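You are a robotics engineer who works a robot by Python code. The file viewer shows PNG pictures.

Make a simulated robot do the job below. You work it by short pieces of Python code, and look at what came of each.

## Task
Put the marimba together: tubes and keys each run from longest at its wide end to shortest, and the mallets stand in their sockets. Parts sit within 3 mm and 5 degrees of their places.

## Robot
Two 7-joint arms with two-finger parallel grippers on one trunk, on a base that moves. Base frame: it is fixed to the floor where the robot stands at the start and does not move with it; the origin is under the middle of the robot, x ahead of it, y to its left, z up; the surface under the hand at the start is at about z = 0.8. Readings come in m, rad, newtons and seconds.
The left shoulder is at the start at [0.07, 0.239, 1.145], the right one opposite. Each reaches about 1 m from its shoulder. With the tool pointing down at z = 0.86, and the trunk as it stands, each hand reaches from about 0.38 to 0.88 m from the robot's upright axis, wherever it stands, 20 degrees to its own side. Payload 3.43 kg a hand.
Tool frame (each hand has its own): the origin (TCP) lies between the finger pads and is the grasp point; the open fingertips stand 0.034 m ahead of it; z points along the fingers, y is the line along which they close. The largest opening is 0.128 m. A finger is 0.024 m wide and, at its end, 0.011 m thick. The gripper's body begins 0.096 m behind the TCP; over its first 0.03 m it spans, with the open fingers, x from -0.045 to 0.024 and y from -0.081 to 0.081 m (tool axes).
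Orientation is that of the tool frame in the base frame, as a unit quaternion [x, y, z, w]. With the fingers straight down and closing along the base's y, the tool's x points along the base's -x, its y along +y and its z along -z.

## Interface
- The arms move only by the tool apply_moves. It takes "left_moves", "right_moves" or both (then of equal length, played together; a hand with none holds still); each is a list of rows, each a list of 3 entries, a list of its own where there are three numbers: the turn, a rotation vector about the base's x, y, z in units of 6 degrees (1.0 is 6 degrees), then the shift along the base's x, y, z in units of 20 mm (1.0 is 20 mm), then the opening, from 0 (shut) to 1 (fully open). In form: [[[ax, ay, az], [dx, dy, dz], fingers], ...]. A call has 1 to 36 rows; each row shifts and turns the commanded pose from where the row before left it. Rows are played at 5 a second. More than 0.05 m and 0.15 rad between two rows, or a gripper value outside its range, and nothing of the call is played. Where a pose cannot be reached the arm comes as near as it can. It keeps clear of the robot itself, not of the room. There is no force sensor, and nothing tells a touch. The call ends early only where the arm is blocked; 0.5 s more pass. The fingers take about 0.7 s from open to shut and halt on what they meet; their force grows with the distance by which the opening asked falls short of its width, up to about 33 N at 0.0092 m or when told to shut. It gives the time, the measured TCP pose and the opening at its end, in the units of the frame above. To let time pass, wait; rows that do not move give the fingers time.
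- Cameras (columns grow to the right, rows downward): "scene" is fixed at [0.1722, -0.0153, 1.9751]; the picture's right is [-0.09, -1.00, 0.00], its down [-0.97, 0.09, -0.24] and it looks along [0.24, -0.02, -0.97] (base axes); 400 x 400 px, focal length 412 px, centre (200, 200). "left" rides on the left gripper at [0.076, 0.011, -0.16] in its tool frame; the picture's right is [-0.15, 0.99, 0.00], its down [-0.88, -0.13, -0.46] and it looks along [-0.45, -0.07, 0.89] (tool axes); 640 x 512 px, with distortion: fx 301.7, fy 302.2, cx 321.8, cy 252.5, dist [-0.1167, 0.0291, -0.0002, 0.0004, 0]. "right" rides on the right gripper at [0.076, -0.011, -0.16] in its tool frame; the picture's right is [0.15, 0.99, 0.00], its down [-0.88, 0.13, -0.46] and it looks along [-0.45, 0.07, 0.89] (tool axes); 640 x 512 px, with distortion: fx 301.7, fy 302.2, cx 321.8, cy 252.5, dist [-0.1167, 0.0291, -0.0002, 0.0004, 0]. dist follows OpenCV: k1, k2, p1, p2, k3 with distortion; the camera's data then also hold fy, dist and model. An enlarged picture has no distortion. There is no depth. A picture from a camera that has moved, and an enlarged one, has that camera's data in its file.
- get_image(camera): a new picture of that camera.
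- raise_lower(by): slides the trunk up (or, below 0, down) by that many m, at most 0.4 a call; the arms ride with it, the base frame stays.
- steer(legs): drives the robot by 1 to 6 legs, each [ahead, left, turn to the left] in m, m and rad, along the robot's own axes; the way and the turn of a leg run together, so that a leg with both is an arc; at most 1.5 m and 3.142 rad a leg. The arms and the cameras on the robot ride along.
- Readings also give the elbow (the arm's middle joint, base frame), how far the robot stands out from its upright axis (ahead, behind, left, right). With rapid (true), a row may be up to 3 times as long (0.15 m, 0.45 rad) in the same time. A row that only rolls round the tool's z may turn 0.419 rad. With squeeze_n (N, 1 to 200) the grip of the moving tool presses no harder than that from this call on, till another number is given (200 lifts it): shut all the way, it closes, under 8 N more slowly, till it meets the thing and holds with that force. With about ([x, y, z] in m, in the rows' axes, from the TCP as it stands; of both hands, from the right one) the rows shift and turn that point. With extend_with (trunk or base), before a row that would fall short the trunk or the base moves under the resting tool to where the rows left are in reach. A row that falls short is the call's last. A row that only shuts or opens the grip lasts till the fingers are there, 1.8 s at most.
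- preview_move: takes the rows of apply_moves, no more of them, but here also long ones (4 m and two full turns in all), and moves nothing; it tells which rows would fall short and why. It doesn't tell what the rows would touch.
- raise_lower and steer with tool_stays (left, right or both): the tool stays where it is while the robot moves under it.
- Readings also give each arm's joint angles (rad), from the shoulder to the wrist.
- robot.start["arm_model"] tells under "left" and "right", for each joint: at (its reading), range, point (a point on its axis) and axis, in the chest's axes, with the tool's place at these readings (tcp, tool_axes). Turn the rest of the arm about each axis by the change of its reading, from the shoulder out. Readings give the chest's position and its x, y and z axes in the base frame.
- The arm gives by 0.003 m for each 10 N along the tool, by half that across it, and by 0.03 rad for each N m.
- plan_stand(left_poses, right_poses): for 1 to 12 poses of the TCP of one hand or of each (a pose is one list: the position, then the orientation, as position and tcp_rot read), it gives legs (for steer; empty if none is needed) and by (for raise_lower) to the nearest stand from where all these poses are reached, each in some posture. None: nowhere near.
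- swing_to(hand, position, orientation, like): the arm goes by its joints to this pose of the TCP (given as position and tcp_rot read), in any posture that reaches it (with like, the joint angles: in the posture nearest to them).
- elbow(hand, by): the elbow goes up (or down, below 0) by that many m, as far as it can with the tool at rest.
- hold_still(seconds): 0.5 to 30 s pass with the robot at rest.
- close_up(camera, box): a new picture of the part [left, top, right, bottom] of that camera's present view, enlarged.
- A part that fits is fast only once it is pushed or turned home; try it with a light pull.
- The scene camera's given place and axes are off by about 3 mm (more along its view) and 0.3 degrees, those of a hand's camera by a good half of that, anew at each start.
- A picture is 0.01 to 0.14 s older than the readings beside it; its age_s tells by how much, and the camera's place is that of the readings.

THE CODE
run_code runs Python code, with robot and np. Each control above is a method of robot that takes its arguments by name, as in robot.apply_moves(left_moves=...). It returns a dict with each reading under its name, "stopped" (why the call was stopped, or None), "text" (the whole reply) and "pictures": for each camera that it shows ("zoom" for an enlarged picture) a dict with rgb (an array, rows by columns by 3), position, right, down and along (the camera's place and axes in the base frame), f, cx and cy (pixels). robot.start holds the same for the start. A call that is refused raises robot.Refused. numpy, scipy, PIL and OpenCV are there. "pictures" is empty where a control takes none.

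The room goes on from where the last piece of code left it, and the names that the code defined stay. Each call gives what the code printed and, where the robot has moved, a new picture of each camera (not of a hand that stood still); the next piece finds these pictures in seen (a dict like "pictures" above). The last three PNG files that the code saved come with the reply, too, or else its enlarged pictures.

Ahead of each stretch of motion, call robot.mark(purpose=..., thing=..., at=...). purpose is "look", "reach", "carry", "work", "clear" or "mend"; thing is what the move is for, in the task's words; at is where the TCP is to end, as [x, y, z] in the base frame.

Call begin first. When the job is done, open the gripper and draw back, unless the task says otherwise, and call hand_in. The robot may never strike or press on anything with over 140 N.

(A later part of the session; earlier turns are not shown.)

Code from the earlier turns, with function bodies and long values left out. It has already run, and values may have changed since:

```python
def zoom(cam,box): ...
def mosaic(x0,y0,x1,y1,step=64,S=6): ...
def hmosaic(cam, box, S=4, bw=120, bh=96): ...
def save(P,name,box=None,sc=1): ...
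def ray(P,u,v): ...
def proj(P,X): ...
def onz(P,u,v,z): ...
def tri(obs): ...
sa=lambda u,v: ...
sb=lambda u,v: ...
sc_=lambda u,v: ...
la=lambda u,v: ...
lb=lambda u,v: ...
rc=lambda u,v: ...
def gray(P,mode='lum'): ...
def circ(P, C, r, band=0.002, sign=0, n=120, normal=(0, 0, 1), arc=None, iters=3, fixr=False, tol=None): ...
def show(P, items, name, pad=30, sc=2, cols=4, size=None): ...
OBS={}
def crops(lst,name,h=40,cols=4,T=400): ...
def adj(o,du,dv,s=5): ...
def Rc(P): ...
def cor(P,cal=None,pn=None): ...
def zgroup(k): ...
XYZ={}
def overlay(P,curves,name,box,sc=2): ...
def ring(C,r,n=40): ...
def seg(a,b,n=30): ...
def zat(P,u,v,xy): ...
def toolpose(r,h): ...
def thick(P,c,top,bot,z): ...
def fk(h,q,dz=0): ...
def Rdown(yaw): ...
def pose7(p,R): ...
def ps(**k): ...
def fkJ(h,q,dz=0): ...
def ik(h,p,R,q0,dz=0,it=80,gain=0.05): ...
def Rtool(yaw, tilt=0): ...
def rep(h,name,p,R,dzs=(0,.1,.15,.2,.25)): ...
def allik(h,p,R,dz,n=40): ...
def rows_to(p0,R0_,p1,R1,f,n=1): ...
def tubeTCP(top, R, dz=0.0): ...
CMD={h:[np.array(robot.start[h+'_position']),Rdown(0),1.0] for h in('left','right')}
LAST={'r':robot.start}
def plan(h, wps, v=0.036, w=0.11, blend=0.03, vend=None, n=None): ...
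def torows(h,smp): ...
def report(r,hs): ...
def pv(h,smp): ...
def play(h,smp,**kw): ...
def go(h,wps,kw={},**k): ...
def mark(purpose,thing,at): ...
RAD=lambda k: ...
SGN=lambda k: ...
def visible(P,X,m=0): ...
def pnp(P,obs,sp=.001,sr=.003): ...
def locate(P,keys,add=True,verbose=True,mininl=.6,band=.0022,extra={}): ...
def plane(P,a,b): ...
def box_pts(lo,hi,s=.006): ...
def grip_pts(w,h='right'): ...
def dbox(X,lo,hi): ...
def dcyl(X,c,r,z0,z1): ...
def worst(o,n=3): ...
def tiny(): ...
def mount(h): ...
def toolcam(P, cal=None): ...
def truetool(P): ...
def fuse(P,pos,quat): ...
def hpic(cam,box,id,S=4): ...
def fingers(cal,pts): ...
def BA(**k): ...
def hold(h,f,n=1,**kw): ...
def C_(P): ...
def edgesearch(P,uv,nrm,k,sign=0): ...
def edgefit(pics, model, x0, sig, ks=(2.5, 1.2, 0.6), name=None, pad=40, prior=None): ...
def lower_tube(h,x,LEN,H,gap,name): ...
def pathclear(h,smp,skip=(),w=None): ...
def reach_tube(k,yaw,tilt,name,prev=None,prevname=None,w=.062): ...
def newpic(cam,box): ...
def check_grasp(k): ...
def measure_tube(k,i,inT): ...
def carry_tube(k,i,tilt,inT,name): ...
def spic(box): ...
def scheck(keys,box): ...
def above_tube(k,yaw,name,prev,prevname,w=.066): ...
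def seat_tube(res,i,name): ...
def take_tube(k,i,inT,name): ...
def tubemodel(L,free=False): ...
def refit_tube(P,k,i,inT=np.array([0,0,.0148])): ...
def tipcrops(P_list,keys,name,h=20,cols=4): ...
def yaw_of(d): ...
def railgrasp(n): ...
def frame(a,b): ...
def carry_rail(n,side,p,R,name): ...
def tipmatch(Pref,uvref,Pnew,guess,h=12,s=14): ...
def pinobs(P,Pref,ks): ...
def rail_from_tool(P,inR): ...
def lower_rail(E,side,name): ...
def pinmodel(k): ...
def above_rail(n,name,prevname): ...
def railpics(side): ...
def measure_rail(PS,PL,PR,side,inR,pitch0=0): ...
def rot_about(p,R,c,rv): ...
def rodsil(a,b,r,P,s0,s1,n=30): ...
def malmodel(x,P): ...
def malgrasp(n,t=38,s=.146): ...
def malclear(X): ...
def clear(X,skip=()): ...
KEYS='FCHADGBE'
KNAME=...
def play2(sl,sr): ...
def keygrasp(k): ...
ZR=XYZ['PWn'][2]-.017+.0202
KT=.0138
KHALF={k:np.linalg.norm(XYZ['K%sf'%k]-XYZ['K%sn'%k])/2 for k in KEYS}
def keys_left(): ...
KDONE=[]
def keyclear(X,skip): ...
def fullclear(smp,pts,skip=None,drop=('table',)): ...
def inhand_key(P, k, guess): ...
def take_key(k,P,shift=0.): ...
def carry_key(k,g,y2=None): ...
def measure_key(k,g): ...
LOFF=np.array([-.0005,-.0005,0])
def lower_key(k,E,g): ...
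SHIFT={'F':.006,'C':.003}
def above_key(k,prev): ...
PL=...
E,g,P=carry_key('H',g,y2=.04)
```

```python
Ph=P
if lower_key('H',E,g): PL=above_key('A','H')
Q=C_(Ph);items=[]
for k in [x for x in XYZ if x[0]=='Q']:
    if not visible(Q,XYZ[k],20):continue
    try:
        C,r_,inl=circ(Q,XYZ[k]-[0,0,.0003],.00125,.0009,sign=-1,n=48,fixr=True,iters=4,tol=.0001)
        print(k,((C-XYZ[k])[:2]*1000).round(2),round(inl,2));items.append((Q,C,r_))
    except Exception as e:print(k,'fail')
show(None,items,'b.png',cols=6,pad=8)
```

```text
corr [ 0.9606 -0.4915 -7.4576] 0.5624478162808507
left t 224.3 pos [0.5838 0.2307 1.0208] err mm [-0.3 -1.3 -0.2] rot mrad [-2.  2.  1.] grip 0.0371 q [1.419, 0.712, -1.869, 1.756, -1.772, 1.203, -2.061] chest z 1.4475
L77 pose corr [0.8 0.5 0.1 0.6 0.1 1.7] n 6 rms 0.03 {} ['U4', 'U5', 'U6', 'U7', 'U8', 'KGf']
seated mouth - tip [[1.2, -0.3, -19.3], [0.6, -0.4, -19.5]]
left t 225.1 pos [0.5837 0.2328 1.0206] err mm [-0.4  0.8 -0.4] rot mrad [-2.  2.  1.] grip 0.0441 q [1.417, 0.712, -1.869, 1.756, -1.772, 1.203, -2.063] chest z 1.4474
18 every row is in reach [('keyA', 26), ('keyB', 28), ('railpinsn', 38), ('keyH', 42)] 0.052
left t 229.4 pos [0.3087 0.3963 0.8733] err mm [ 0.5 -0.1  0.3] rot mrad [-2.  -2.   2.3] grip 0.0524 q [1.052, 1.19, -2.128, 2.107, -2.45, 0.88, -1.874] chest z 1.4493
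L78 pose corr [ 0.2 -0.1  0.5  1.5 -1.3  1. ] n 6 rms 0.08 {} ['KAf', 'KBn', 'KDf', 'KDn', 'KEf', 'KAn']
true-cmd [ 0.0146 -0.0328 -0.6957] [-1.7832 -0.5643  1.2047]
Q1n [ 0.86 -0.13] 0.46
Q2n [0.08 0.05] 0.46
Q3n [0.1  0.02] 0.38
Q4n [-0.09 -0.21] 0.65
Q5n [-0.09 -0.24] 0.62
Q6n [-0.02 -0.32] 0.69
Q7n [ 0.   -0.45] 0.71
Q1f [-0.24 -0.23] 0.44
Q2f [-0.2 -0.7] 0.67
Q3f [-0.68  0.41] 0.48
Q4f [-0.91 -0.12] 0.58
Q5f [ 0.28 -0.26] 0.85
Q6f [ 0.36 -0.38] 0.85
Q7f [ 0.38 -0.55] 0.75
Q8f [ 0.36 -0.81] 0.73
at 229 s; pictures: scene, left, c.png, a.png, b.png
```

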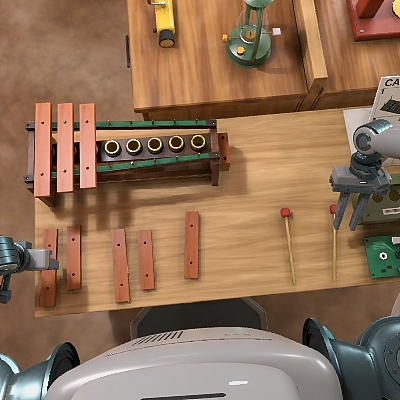

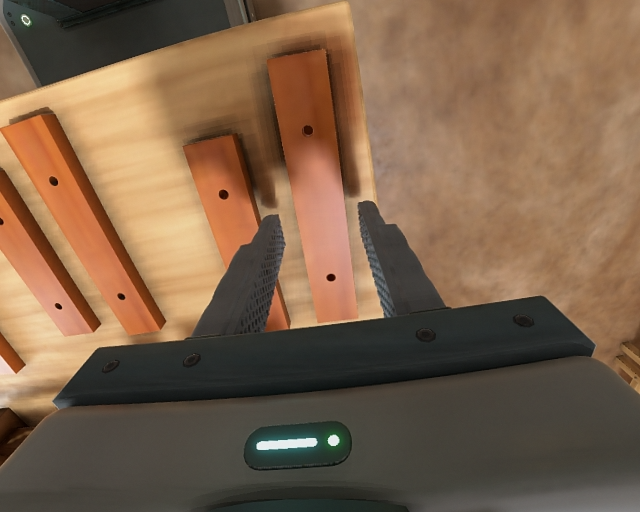

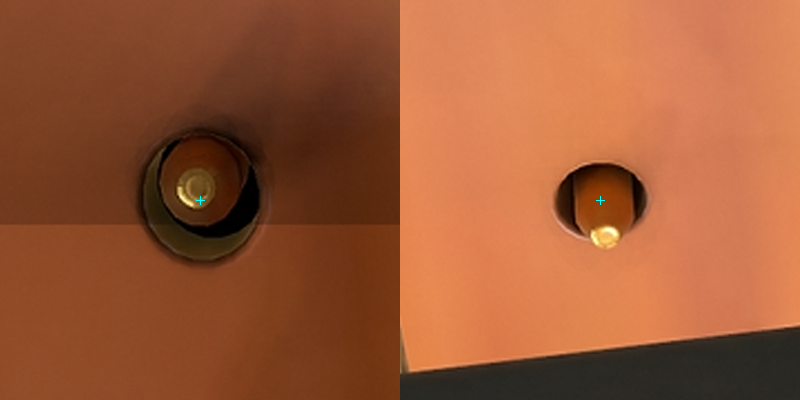

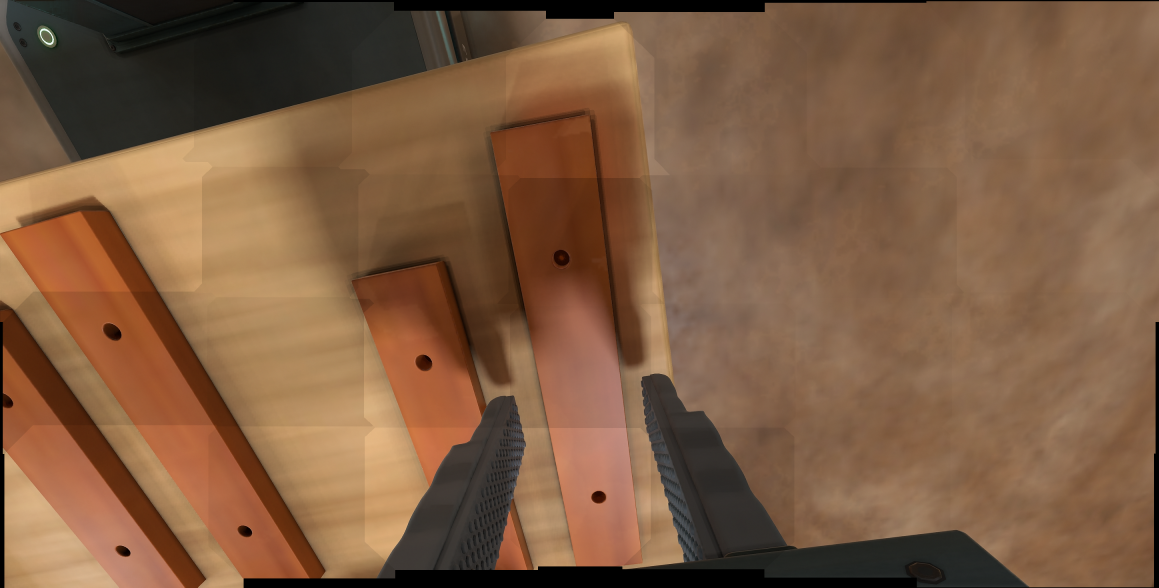

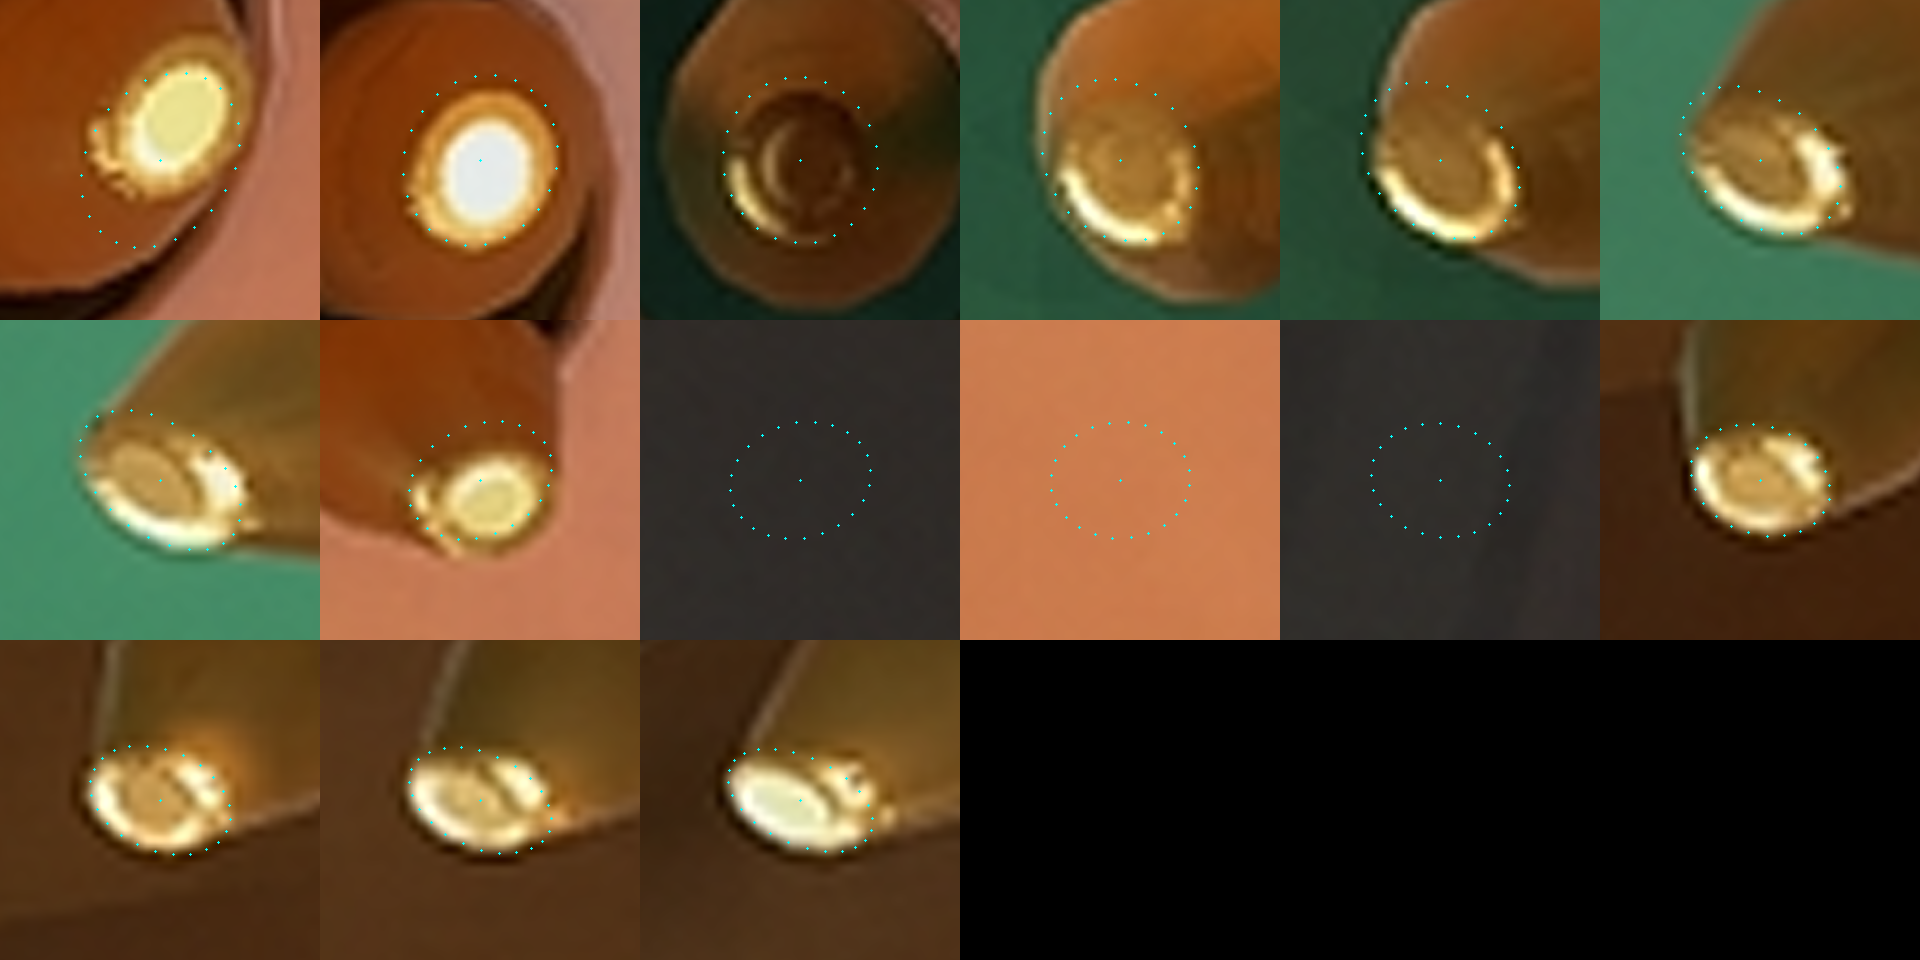

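```python
RAD=lambda k:{'H':.0188,'K':.0038,'V':.0038,'S':.00475,'T':.01415,'U':.01415}.get(k[0],.0035)
VK=[]
def survey(name=None):
    PS=spic([0,90,256,205]);Q=C_(PS);out={}
    for k in KDONE:
        i=KEYS.index(k)+1
        for s in'nf':
            X=XYZ['Q%d%s'%(i,s)]-[0,0,.0059];kk='V%d%s'%(i,s)
            C,r_,inl=circ(Q,X,.0038,.0015,sign=1,n=72,fixr=True,iters=4,tol=.00015)
            if inl>.5:
                XYZ[kk]=C;OBS[kk]=[]
                if kk not in VK:VK.append(kk)
            out[kk]=(((C-X)[:2]*1000).round(1).tolist(),round(float(inl),2))
    for s in'nf':
        X=XYZ['PN'+s].copy();X[2]=ZR-.0001;kk='W'+s
        C,r_,inl=circ(Q,X,.0035,.0012,sign=1,n=60)
        if inl>.8:
            XYZ[kk]=C;OBS[kk]=[]
            if kk not in VK:VK.append(kk)
        out[kk]=(((C-X)[:2]*1000).round(1).tolist(),round(float(inl),2))
    print(out)
    if name:save(PS,name)
    return PS
survey()
_locate=locate
def locate(P,keys,**k):
    if 'Sn' in keys and P['cam']=='left':keys=keys+VK
    return _locate(P,keys,**k)
import inspect
def carry_key(k,g,y2=None,front=.478):
    i=KEYS.index(k)+1;name=KNAME[k];L=KHALF[k]/.552
    ct,Rt=frame(XYZ['Q%dn'%i],XYZ['Q%df'%i])
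    gc=(g[0]+g[1])/2;d=g[1]-g[0];dy=np.degrees(np.arctan2(d[1],-d[0]))
    Rp=Rdown(yaw_of(Rt[:,0])-dy);pH=ct+[0,0,KT+.0085]-Rp@gc-LOFF
    p0,R0_,_=CMD['left'];zc=pH[2]+.028
    x2=max(p0[0],front-L);y2=p0[1]+.3*(pH[1]-p0[1]) if y2 is None else y2
    wps=[(p0+[0,0,.05],R0_,None),([x2,y2,zc],Rp,None),([pH[0],pH[1],zc],Rp,None),(pH,Rp,None)]
    smp=plan('left',wps,blend=.028,v=.034,vend=4)
    X=box_pts([-L,-.019,0],[L,.019,KT])+gc
    t=pv('left',smp);c=fullclear(smp[1:-3],X,k);c2=fullclear(smp[2:],grip_pts(.038),k);print(len(smp),t,c,c2)
    assert 'fall short' not in t and c[0][1]>15 and c2[0][1]>4
    mark('carry',name,pH);play('left',smp)
    return measure_key(k,g)
LOFF=np.array([0,-.0001,0])
_lower_key=lower_key
def lower_key(k,E,g): return _lower_key(k,[e+[.0007,-.0002,0] for e in E],g)
g=take_key('A',PL)
E,g,P=carry_key('A',g,y2=.375,front=.45)
```

```text
{'V1n': ([-0.2, 0.3], 0.81), 'V1f': ([-0.6, 0.6], 0.81), 'V2n': ([0.7, -0.1], 0.82), 'V2f': ([0.2, -0.2], 0.83), 'V3n': ([1.1, -0.4], 0.9), 'V3f': ([0.5, -0.4], 0.78), 'Wn': ([-0.3, -0.3], 1.0), 'Wf': ([0.3, 0.2], 0.93)}
left t 230.8 pos [0.3092 0.3971 0.8373] err mm [ 1.   0.6 -0.4] rot mrad [-0.  -2.   4.3] grip 0.0524 q [0.983, 1.136, -2.119, 2.016, -2.491, 0.824, -1.847] chest z 1.4493
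left t 231.8 pos [0.3091 0.3974 0.8374] err mm [ 0.9  0.9 -0.3] rot mrad [-2.   0.   0.3] grip 0.0371 q [0.984, 1.136, -2.119, 2.016, -2.487, 0.822, -1.85] chest z 1.4493
L80 pose corr [-0.2 -0.4 -0.1  0.7 -0.4  0.2] n 1 rms 0.0 {} ['KBn']
holes r,inl [(np.float64(3.87), np.float64(0.88)), (np.float64(3.86), np.float64(1.0))] dz mm 0.46 in tool [[58.1, -0.1, 23.5], [-60.0, -0.2, 23.4]]
21 every row is in reach [('keyF', 20), ('keyB', 34), ('railpinsn', 36), ('railpinsf', 36)] [('keyH', 18), ('railpinsn', 39), ('keyC', 46), ('u4', 46)]
left t 236.4 pos [0.5815 0.1763 1.0477] err mm [ 0.3  0.2 -1.6] rot mrad [ 0.   0.  -7.9] grip 0.0371 q [1.436, 0.621, -1.827, 1.782, -1.758, 1.267, -1.96] chest z 1.4487
L81 pose corr [ 0.1  0.2 -0.7  1.5 -0.6 -1.1] n 12 rms 0.08 {} ['U5', 'U6', 'U7', 'U8', 'KGf', 'V1n', 'V1f', 'V2n', 'V2f', 'V3n', 'Wn', 'Wf']
true-cmd [-0.2378 -0.4588 -0.7985] [-0.9311  2.3174 -6.3136]
holes r,inl [(np.float64(3.87), np.float64(0.94)), (np.float64(3.8), np.float64(1.0))] dz mm 0.13 in tool [[58.1, -0.1, 23.6], [-60.0, -0.2, 23.5]]
n hole mouth - pin tip [-0.0013 -0.0292  7.6617]
f hole mouth - pin tip [-0.6353 -0.733   7.4833]
at 236 s; pictures: scene, left, c.png, a.png
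```

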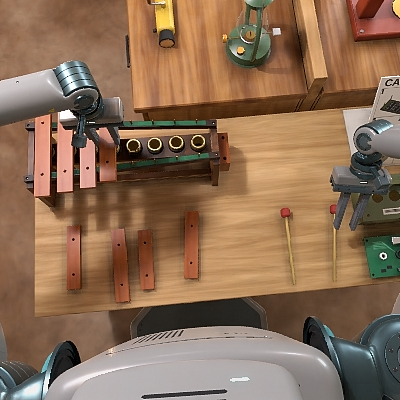

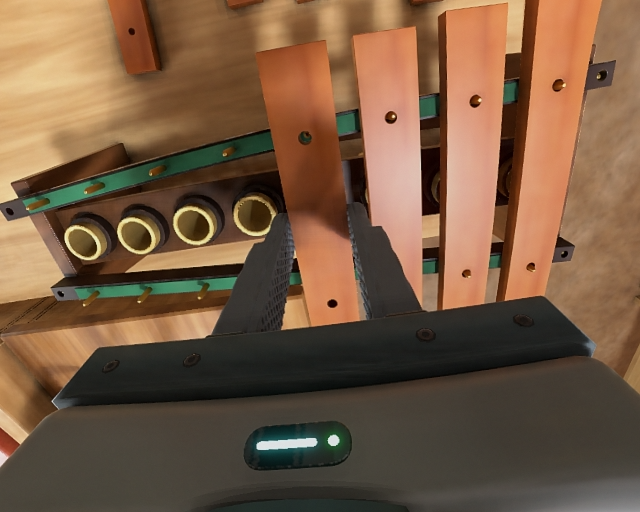

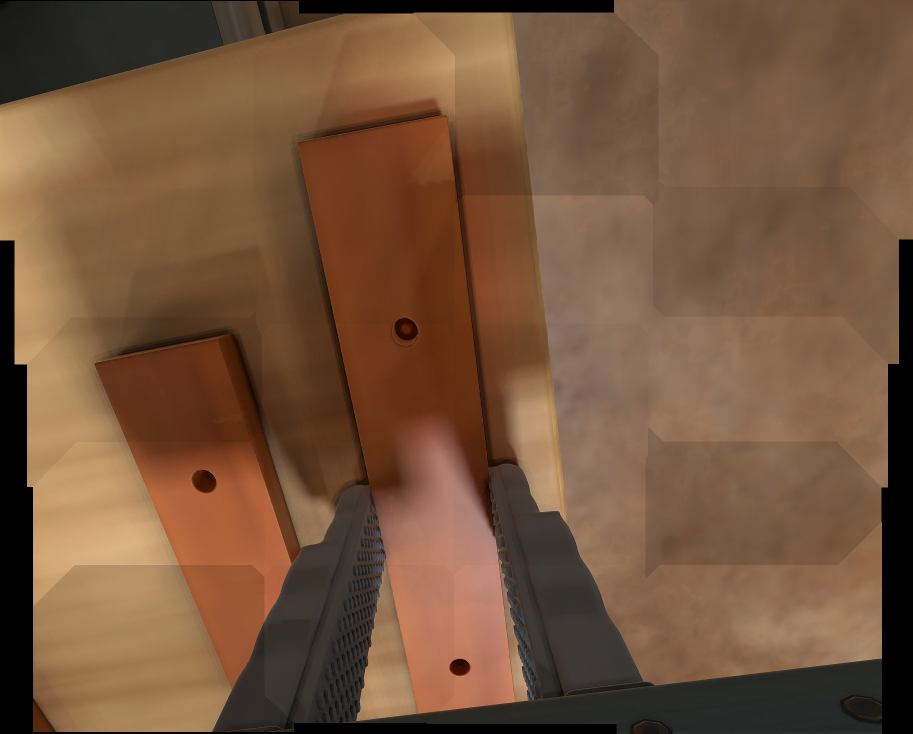

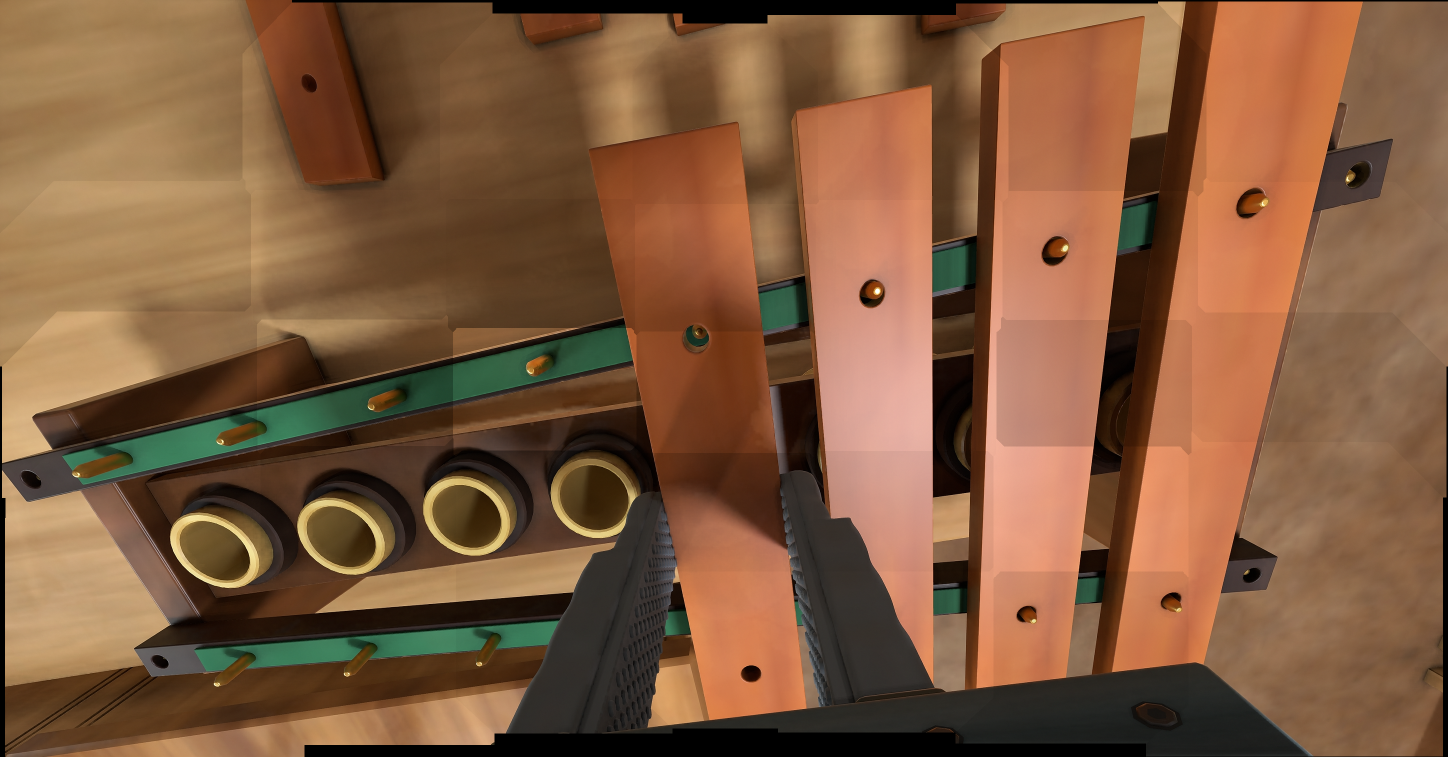

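```python
if lower_key('A',E,g): PL=above_key('D','A');survey()
```

```text
corr [-0.3817  0.5811 -7.5725] 6.051027845165752
left t 238.7 pos [0.5817 0.1763 1.0208] err mm [ 0.9 -0.4 -1.1] rot mrad [-2.   0.  -2.1] grip 0.0371 q [1.405, 0.611, -1.857, 1.754, -1.789, 1.223, -1.951] chest z 1.4489
L82 pose corr [-0.  -0.6 -0.9  0.2  1.7 -0.5] n 11 rms 0.17 {'Wf': array([0.24, 0.62])} ['U5', 'U6', 'U7', 'U8', 'KGf', 'V1n', 'V1f', 'V2n', 'V2f', 'V3n', 'Wf']
seated mouth - tip [[-0.7, 0.2, -20.0], [-1.3, 0.6, -19.9]]
left t 239.2 pos [0.5785 0.1766 1.0197] err mm [-2.3 -0.1 -2.2] rot mrad [ 0.   0.  -2.1] grip 0.044 q [1.403, 0.611, -1.857, 1.756, -1.791, 1.222, -1.951] chest z 1.4488
17 every row is in reach [('keyD', 26), ('keyE', 29), ('railpinsn', 41), ('keyH', 43)] 0.052
left t 243.0 pos [0.2955 0.1975 0.871 ] err mm [ 0.4 -0.  -2. ] rot mrad [-2.  -0.  -0.7] grip 0.0516 q [0.977, 0.728, -2.086, 2.215, -2.538, 1.227, -1.323] chest z 1.449
L83 pose corr [ 0.2  0.2 -0.9 -1.3 -0.4  0. ] n 6 rms 0.05 {} ['KBf', 'KBn', 'KDf', 'KDn', 'KEn', 'KGn']
true-cmd [-0.0399  0.3594 -0.856 ] [-2.4037 -0.919  -0.5648]
{'V1n': ([-0.2, 0.3], 0.81), 'V1f': ([-0.5, 0.5], 0.82), 'V2n': ([0.7, -0.1], 0.76), 'V2f': ([0.2, -0.2], 0.85), 'V3n': ([1.0, 0.1], 0.86), 'V3f': ([0.5, 0.1], 0.86), 'V4n': ([-1.0, 0.5], 0.76), 'V4f': ([-1.5, 0.7], 0.81), 'Wn': ([-0.3, -0.3], 1.0), 'Wf': ([-0.3, 0.2], 1.0)}
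at 243 s; pictures: scene, left, b.png, c.png, a.png
```

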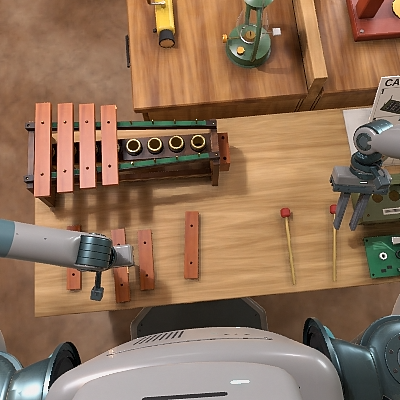

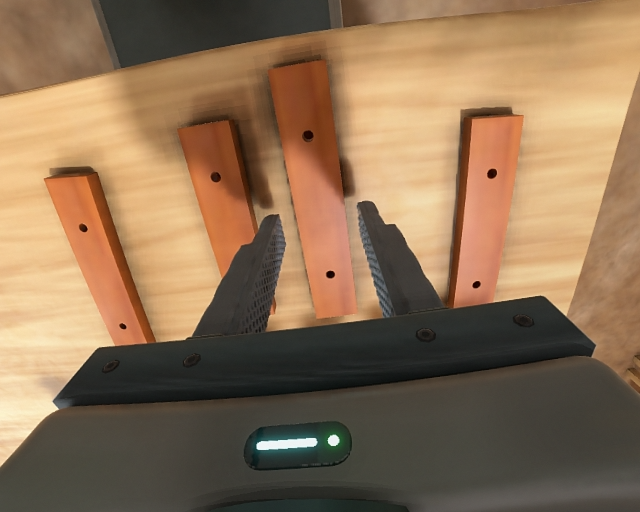

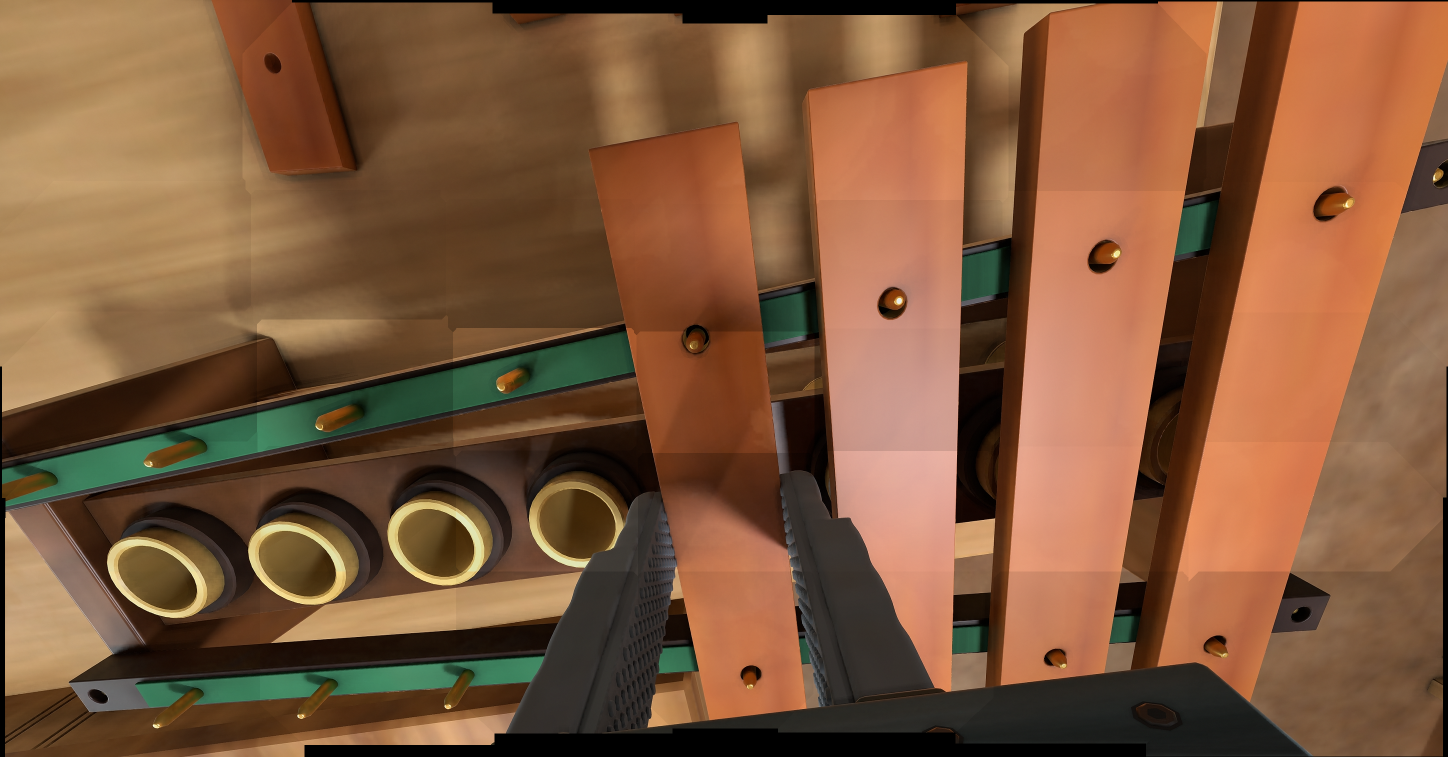

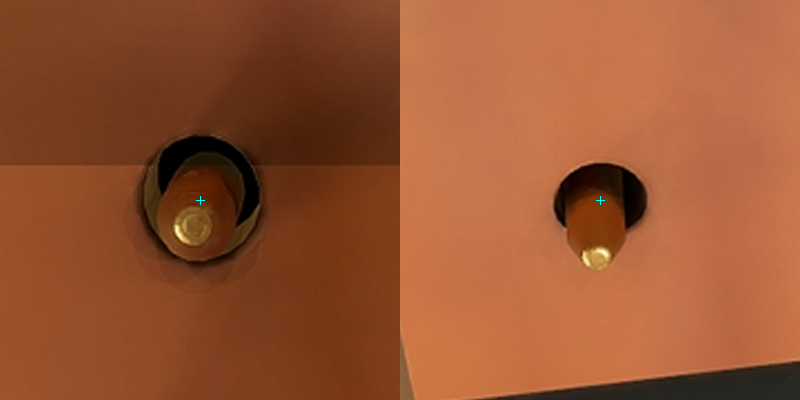

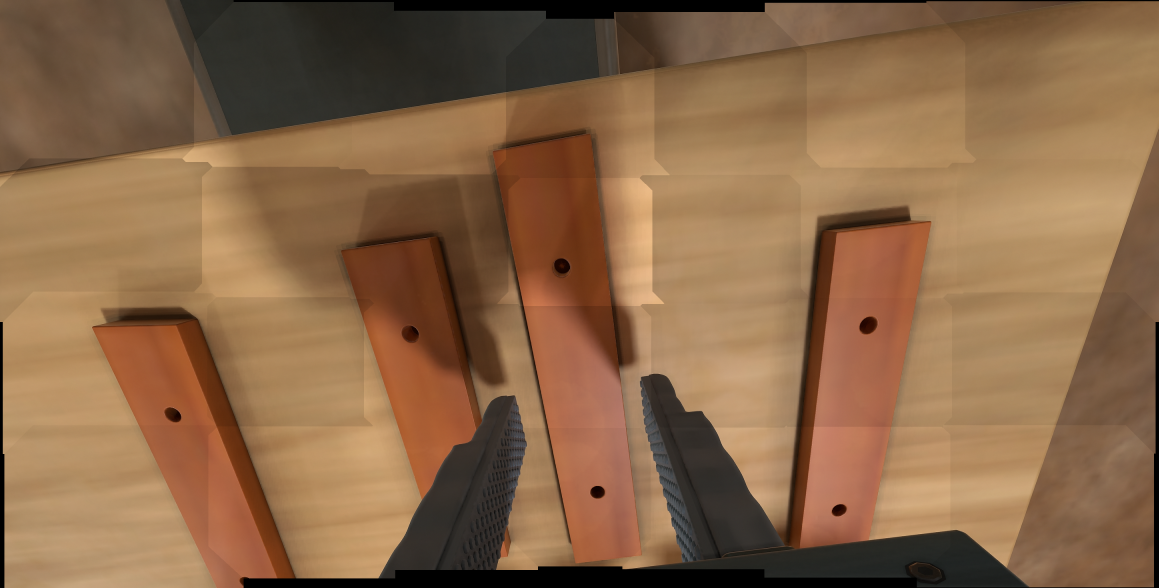

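```python
lower_key=_lower_key
def update_pins():
    Q=C_(spic([0,90,256,205]))
    for s in'nf':
        e={}
        for w in'WN':
            X=XYZ['P'+w+s].copy();X[2]=ZR-.0001
            C,r_,inl=circ(Q,X,.0035,.0012,sign=1,n=60)
            if inl>.75 and abs(r_-.0035)<.0004:e[w]=C
        if len(e)==2:
            c,Rr_=frame(e['N'],e['W']);old=XYZ['Q8'+s].copy()
            for i in range(8):XYZ['Q%d%s'%(i+1,s)]=c+Rr_[:,0]*(3.5-i)*.05609+[0,0,.0216]
            print(s,'pin 8 moved',((XYZ['Q8'+s]-old)*1000).round(2))
update_pins()
g=take_key('D',PL)
E,g,P=carry_key('D',g,y2=.135,front=.47)
```

```text
n pin 8 moved [-0.01 -0.02  0.  ]
f pin 8 moved [-0.63  0.02  0.  ]
left t 244.4 pos [0.2947 0.1961 0.8361] err mm [-0.4 -1.1 -1.8] rot mrad [-2.  -0.  -0.7] grip 0.0516 q [0.937, 0.698, -2.107, 2.122, -2.573, 1.166, -1.323] chest z 1.4485
left t 245.0 pos [0.2947 0.1966 0.8362] err mm [-0.4 -0.6 -1.7] rot mrad [-2.   2.  -0.7] grip 0.0369 q [0.939, 0.7, -2.107, 2.122, -2.571, 1.166, -1.325] chest z 1.4485
L86 pose corr [ 0.3 -0.1 -0.1  0.2  0.6  0.2] n 2 rms 0.0 {} ['KBn', 'KEn']
holes r,inl [(np.float64(3.88), np.float64(0.94)), (np.float64(3.84), np.float64(1.0))] dz mm 0.32 in tool [[54.5, -0.3, 22.9], [-57.0, -0.1, 22.7]]
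18 every row is in reach [('keyA', 22), ('railpinsn', 36), ('railpinsf', 36), ('keyE', 38)] [('keyA', 18), ('railpinsn', 41), ('railn', 45), ('u5', 45)]
left t 249.0 pos [0.5797 0.1193 1.0487] err mm [ 0.2 -0.8 -0. ] rot mrad [ 6.  -0.1 -1.2] grip 0.0369 q [1.421, 0.511, -1.796, 1.761, -1.768, 1.307, -1.869] chest z 1.4463
L87 pose corr [ 0.6 -0.2 -1.  -1.9 -0.5 -0.4] n 13 rms 0.09 {'V4n': array([-0.02, -0.25])} ['U6', 'U7', 'U8', 'KGf', 'V1n', 'V1f', 'V2n', 'V2f', 'V3n', 'V3f', 'Wn', 'Wf', 'V4n']
true-cmd [-0.5868 -0.5733  0.8124] [ 4.431  -1.977  -0.9811]
holes r,inl [(np.float64(3.84), np.float64(0.83)), (np.float64(3.81), np.float64(1.0))] dz mm 0.03 in tool [[54.5, -0.3, 23.0], [-56.9, -0.0, 22.8]]
n hole mouth - pin tip [-0.4556 -0.224   9.08  ]
f hole mouth - pin tip [-0.6386 -0.3168  9.4906]
at 249 s; pictures: scene, left, c.png, a.png
```

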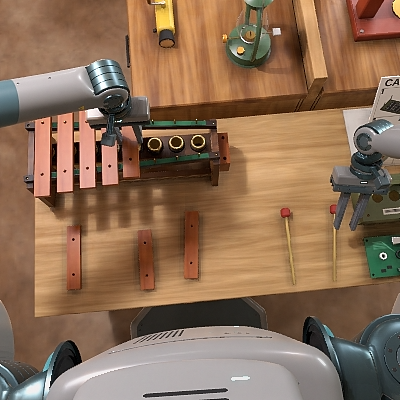

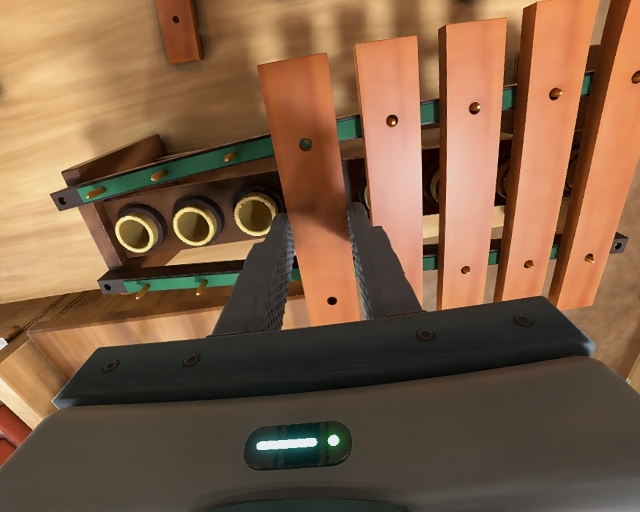

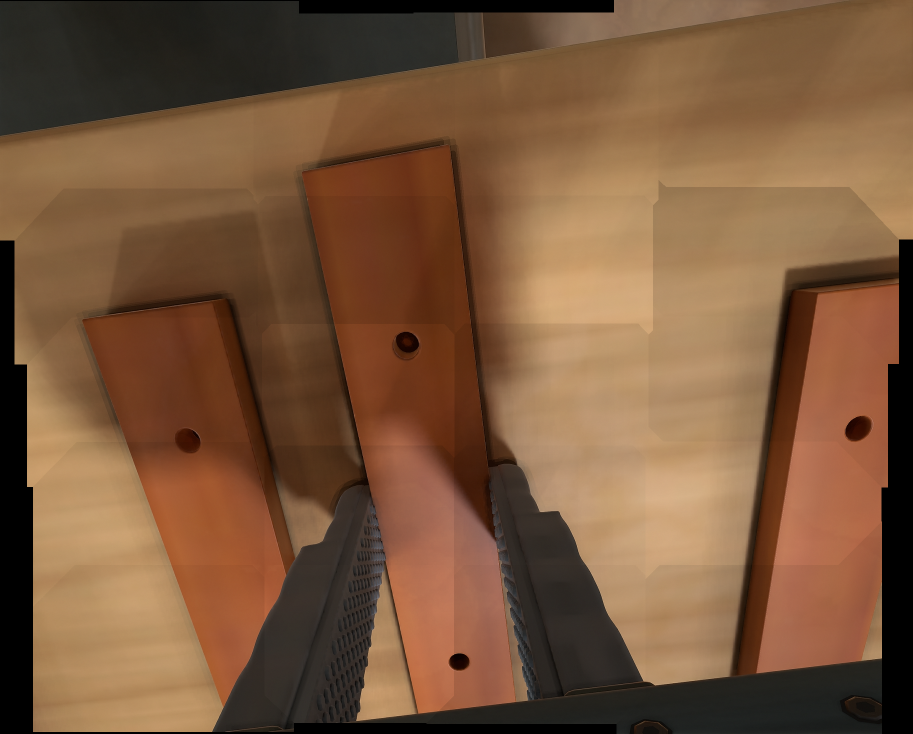

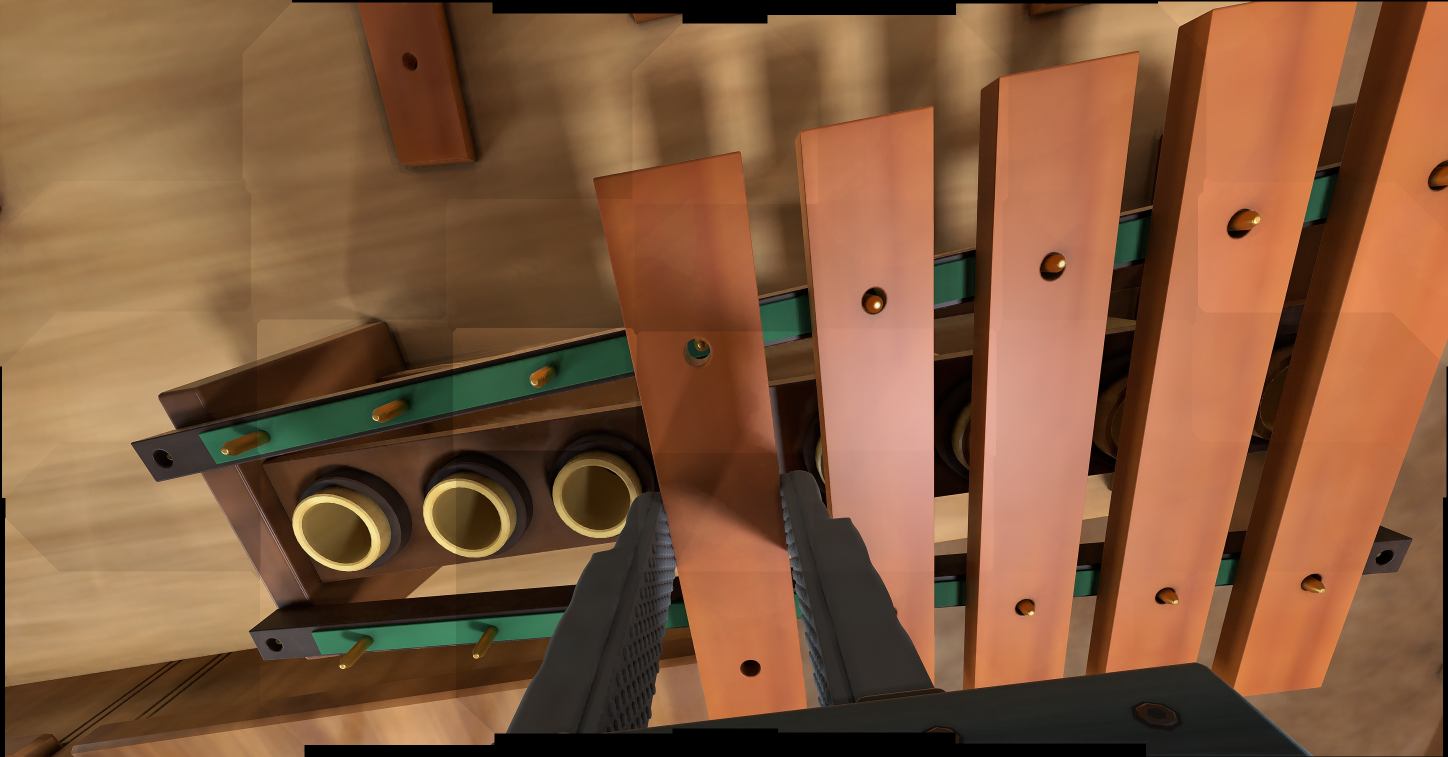

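```python
if lower_key('D',E,g): PL=above_key('G','D');survey();update_pins()
```

```text
corr [ 0.5471  0.2704 -9.2853] 0.8596098589765088
left t 251.1 pos [0.579 0.12  1.021] err mm [-1.1 -0.4  1.4] rot mrad [ 0.   0.  -1.9] grip 0.0369 q [1.377, 0.501, -1.812, 1.726, -1.805, 1.274, -1.88] chest z 1.4464
L88 pose corr [-0.8 -0.2  0.3 -0.8  2.3  1.6] n 12 rms 0.11 {'V3n': array([-0.27,  0.19]), 'V4n': array([-0.08, -0.26])} ['U6', 'U7', 'U8', 'KGf', 'V1f', 'V2n', 'V2f', 'V3n', 'V3f', 'Wn', 'Wf', 'V4n']
seated mouth - tip [[-0.8, -0.3, -20.1], [-1.0, -0.5, -19.8]]
left t 251.7 pos [0.5798 0.1193 1.0175] err mm [-0.3 -1.1 -2.1] rot mrad [ 2.  -0.  -1.9] grip 0.0442 q [1.375, 0.499, -1.812, 1.723, -1.805, 1.272, -1.881] chest z 1.4462
17 every row is in reach [('keyG', 26), ('railpinsn', 37), ('keyD', 41), ('keyA', 42)] 0.052
left t 255.5 pos [ 0.3341 -0.0072  0.8725] err mm [ 0.4 -1.6 -0.5] rot mrad [ 2.  -0.1  3.9] grip 0.0519 q [1.042, 0.206, -2.042, 1.941, -2.295, 1.293, -1.274] chest z 1.4482
L89 pose corr [ 1.2 -0.3 -0.4  1.6 -0.5  0.6] n 3 rms 0.07 {} ['KEf', 'KEn', 'KGf']
true-cmd [-1.0323 -0.5133 -0.6526] [1.671  1.9976 2.8494]
{'V1n': ([4.9, 1.3], 0.39), 'V1f': ([-0.5, 0.6], 0.83), 'V2n': ([2.2, -0.0], 0.18), 'V2f': ([0.4, -0.2], 0.85), 'V3n': ([1.2, -0.1], 0.25), 'V3f': ([0.7, 0.1], 0.86), 'V4n': ([-1.0, 0.5], 0.78), 'V4f': ([-1.1, 0.7], 0.78), 'V5n': ([-0.9, -0.2], 0.79), 'V5f': ([-1.1, -0.5], 0.83), 'Wn': ([-0.3, -0.3], 1.0), 'Wf': ([-0.3, 0.2], 0.98)}
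f pin 8 moved [-0.   -0.01  0.  ]
at 256 s; pictures: scene, left, b.png, c.png, a.png
```

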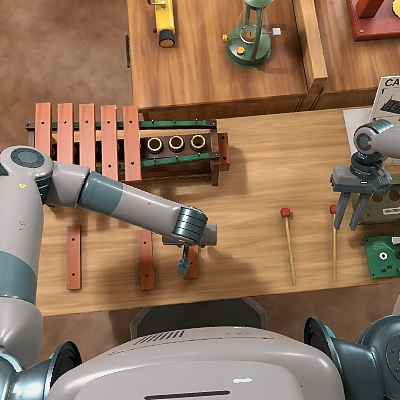

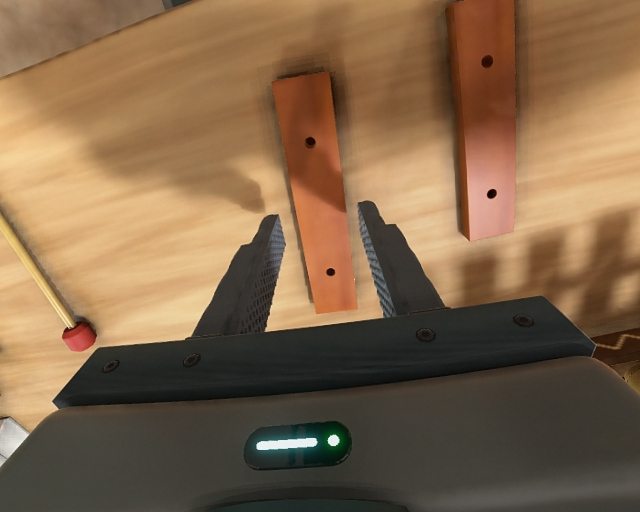

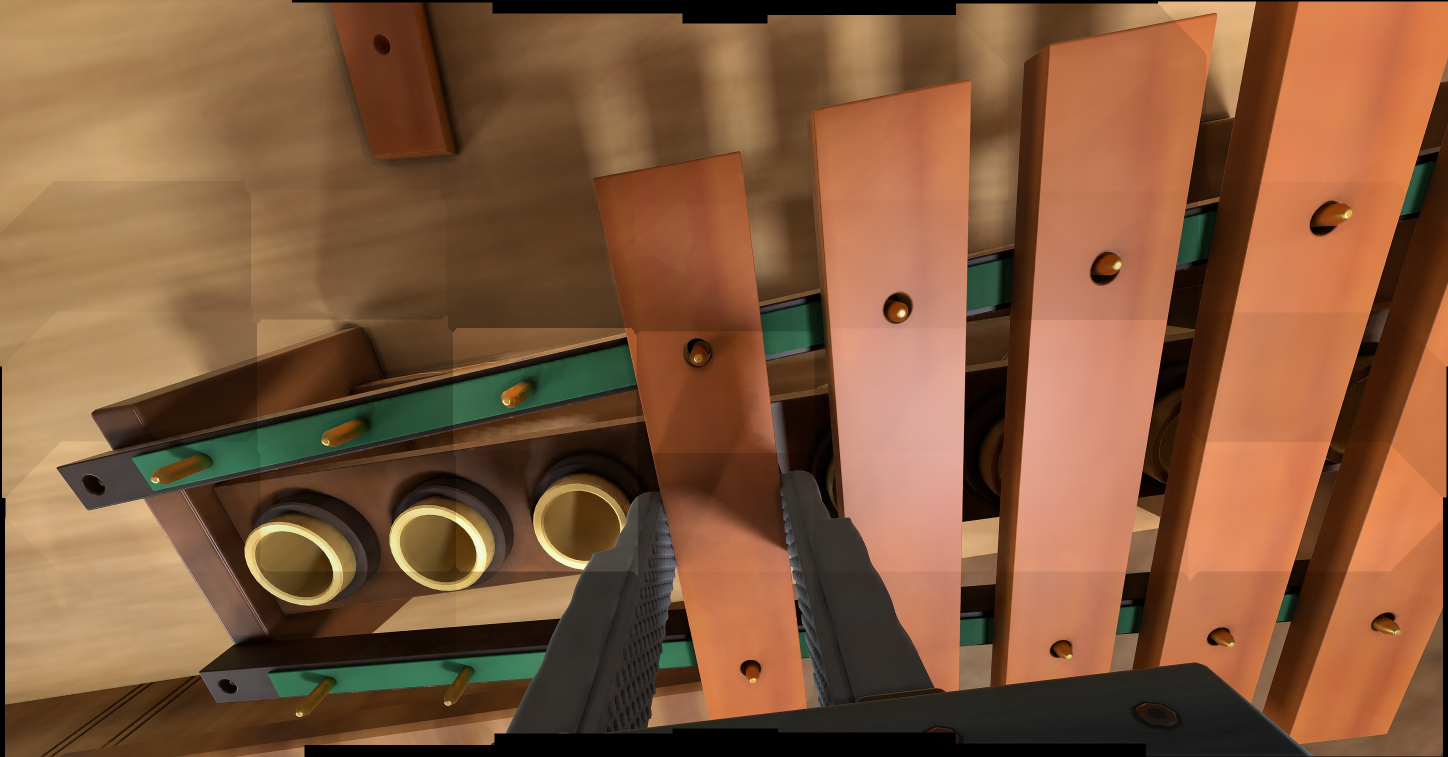

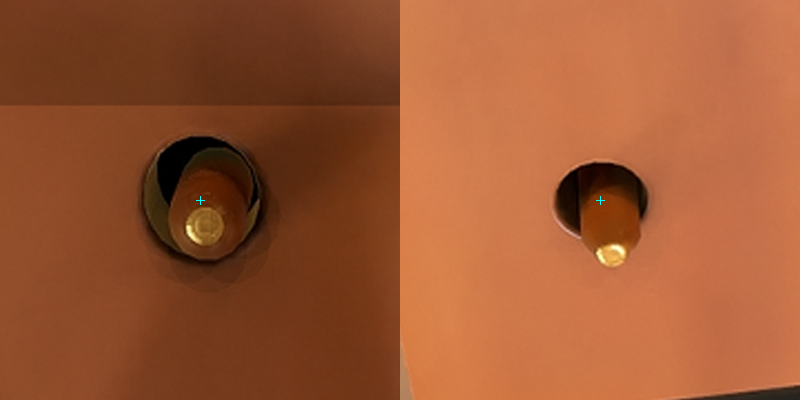

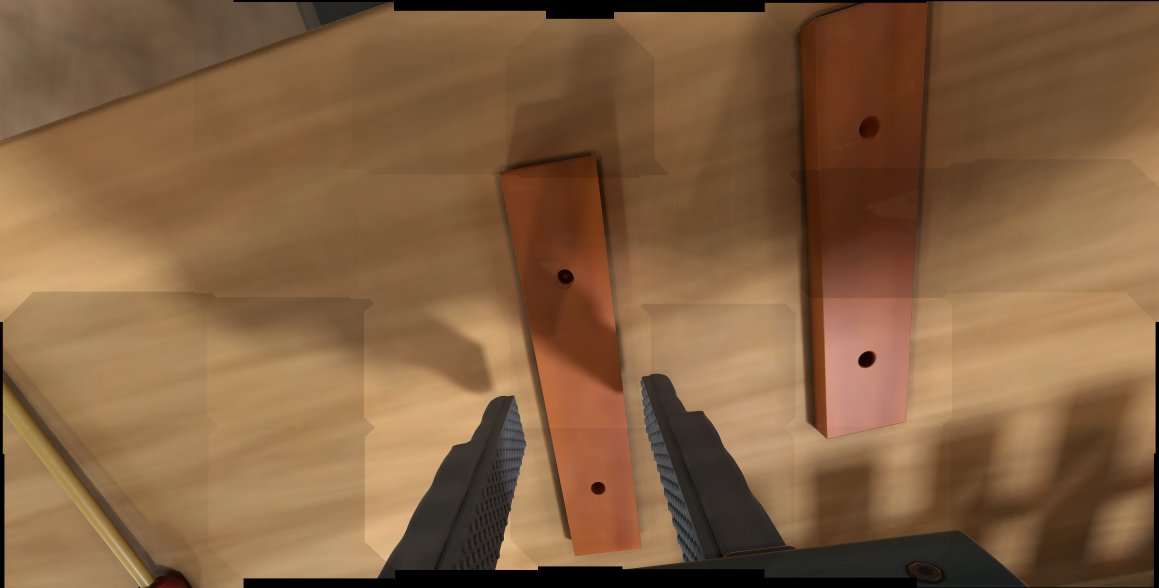

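```python
g=take_key('G',PL)
E,g,P=carry_key('G',g,y2=.02,front=.475)
```

```text
left t 256.9 pos [ 0.3339 -0.0052  0.8379] err mm [-0.9 -0.1  0.2] rot mrad [ 2.  -0.1  3.9] grip 0.0519 q [0.997, 0.197, -2.065, 1.854, -2.328, 1.239, -1.307] chest z 1.4482
left t 257.8 pos [ 0.334  -0.0055  0.8379] err mm [-0.8 -0.4  0.2] rot mrad [2.1 1.9 3.9] grip 0.0371 q [0.998, 0.195, -2.065, 1.852, -2.327, 1.239, -1.307] chest z 1.4482
L92 pose corr [ 0.2  0.3  0.5  0.2 -1.1  1.6] n 2 rms 0.02 {} ['KEf', 'KEn']
holes r,inl [(np.float64(3.85), np.float64(0.68)), (np.float64(3.82), np.float64(0.99))] dz mm 0.49 in tool [[51.9, -0.0, 23.8], [-52.9, -0.2, 23.5]]
18 every row is in reach [('railpinsn', 35), ('railpinsf', 35), ('keyD', 46), ('railn', 56)] [('keyD', 19), ('railpinsn', 40), ('railn', 44), ('railpinsf', 44)]
left t 262.1 pos [0.5786 0.0631 1.0482] err mm [-0.4 -1.  -1.3] rot mrad [-2.   0.   0.6] grip 0.0371 q [1.393, 0.398, -1.761, 1.709, -1.778, 1.337, -1.805] chest z 1.4496
L93 pose corr [ 0.2 -0.5 -0.2 -2.3  1.1  0.7] n 10 rms 0.09 {'V3n': array([-0.03,  0.33])} ['U7', 'U8', 'V2f', 'V3n', 'V3f', 'Wn', 'Wf', 'V4n', 'V4f', 'V5n']
true-cmd [-1.5198 -0.8483 -1.3033] [-0.2572 -2.7287  0.0639]
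holes r,inl [(np.float64(3.84), np.float64(0.96)), (np.float64(3.81), np.float64(1.0))] dz mm -0.05 in tool [[51.9, -0.1, 23.7], [-52.8, -0.2, 23.5]]
n hole mouth - pin tip [-1.4126 -0.8072  6.9735]
f hole mouth - pin tip [-1.5727 -0.72    7.5197]
at 262 s; pictures: scene, left, c.png, a.png
```

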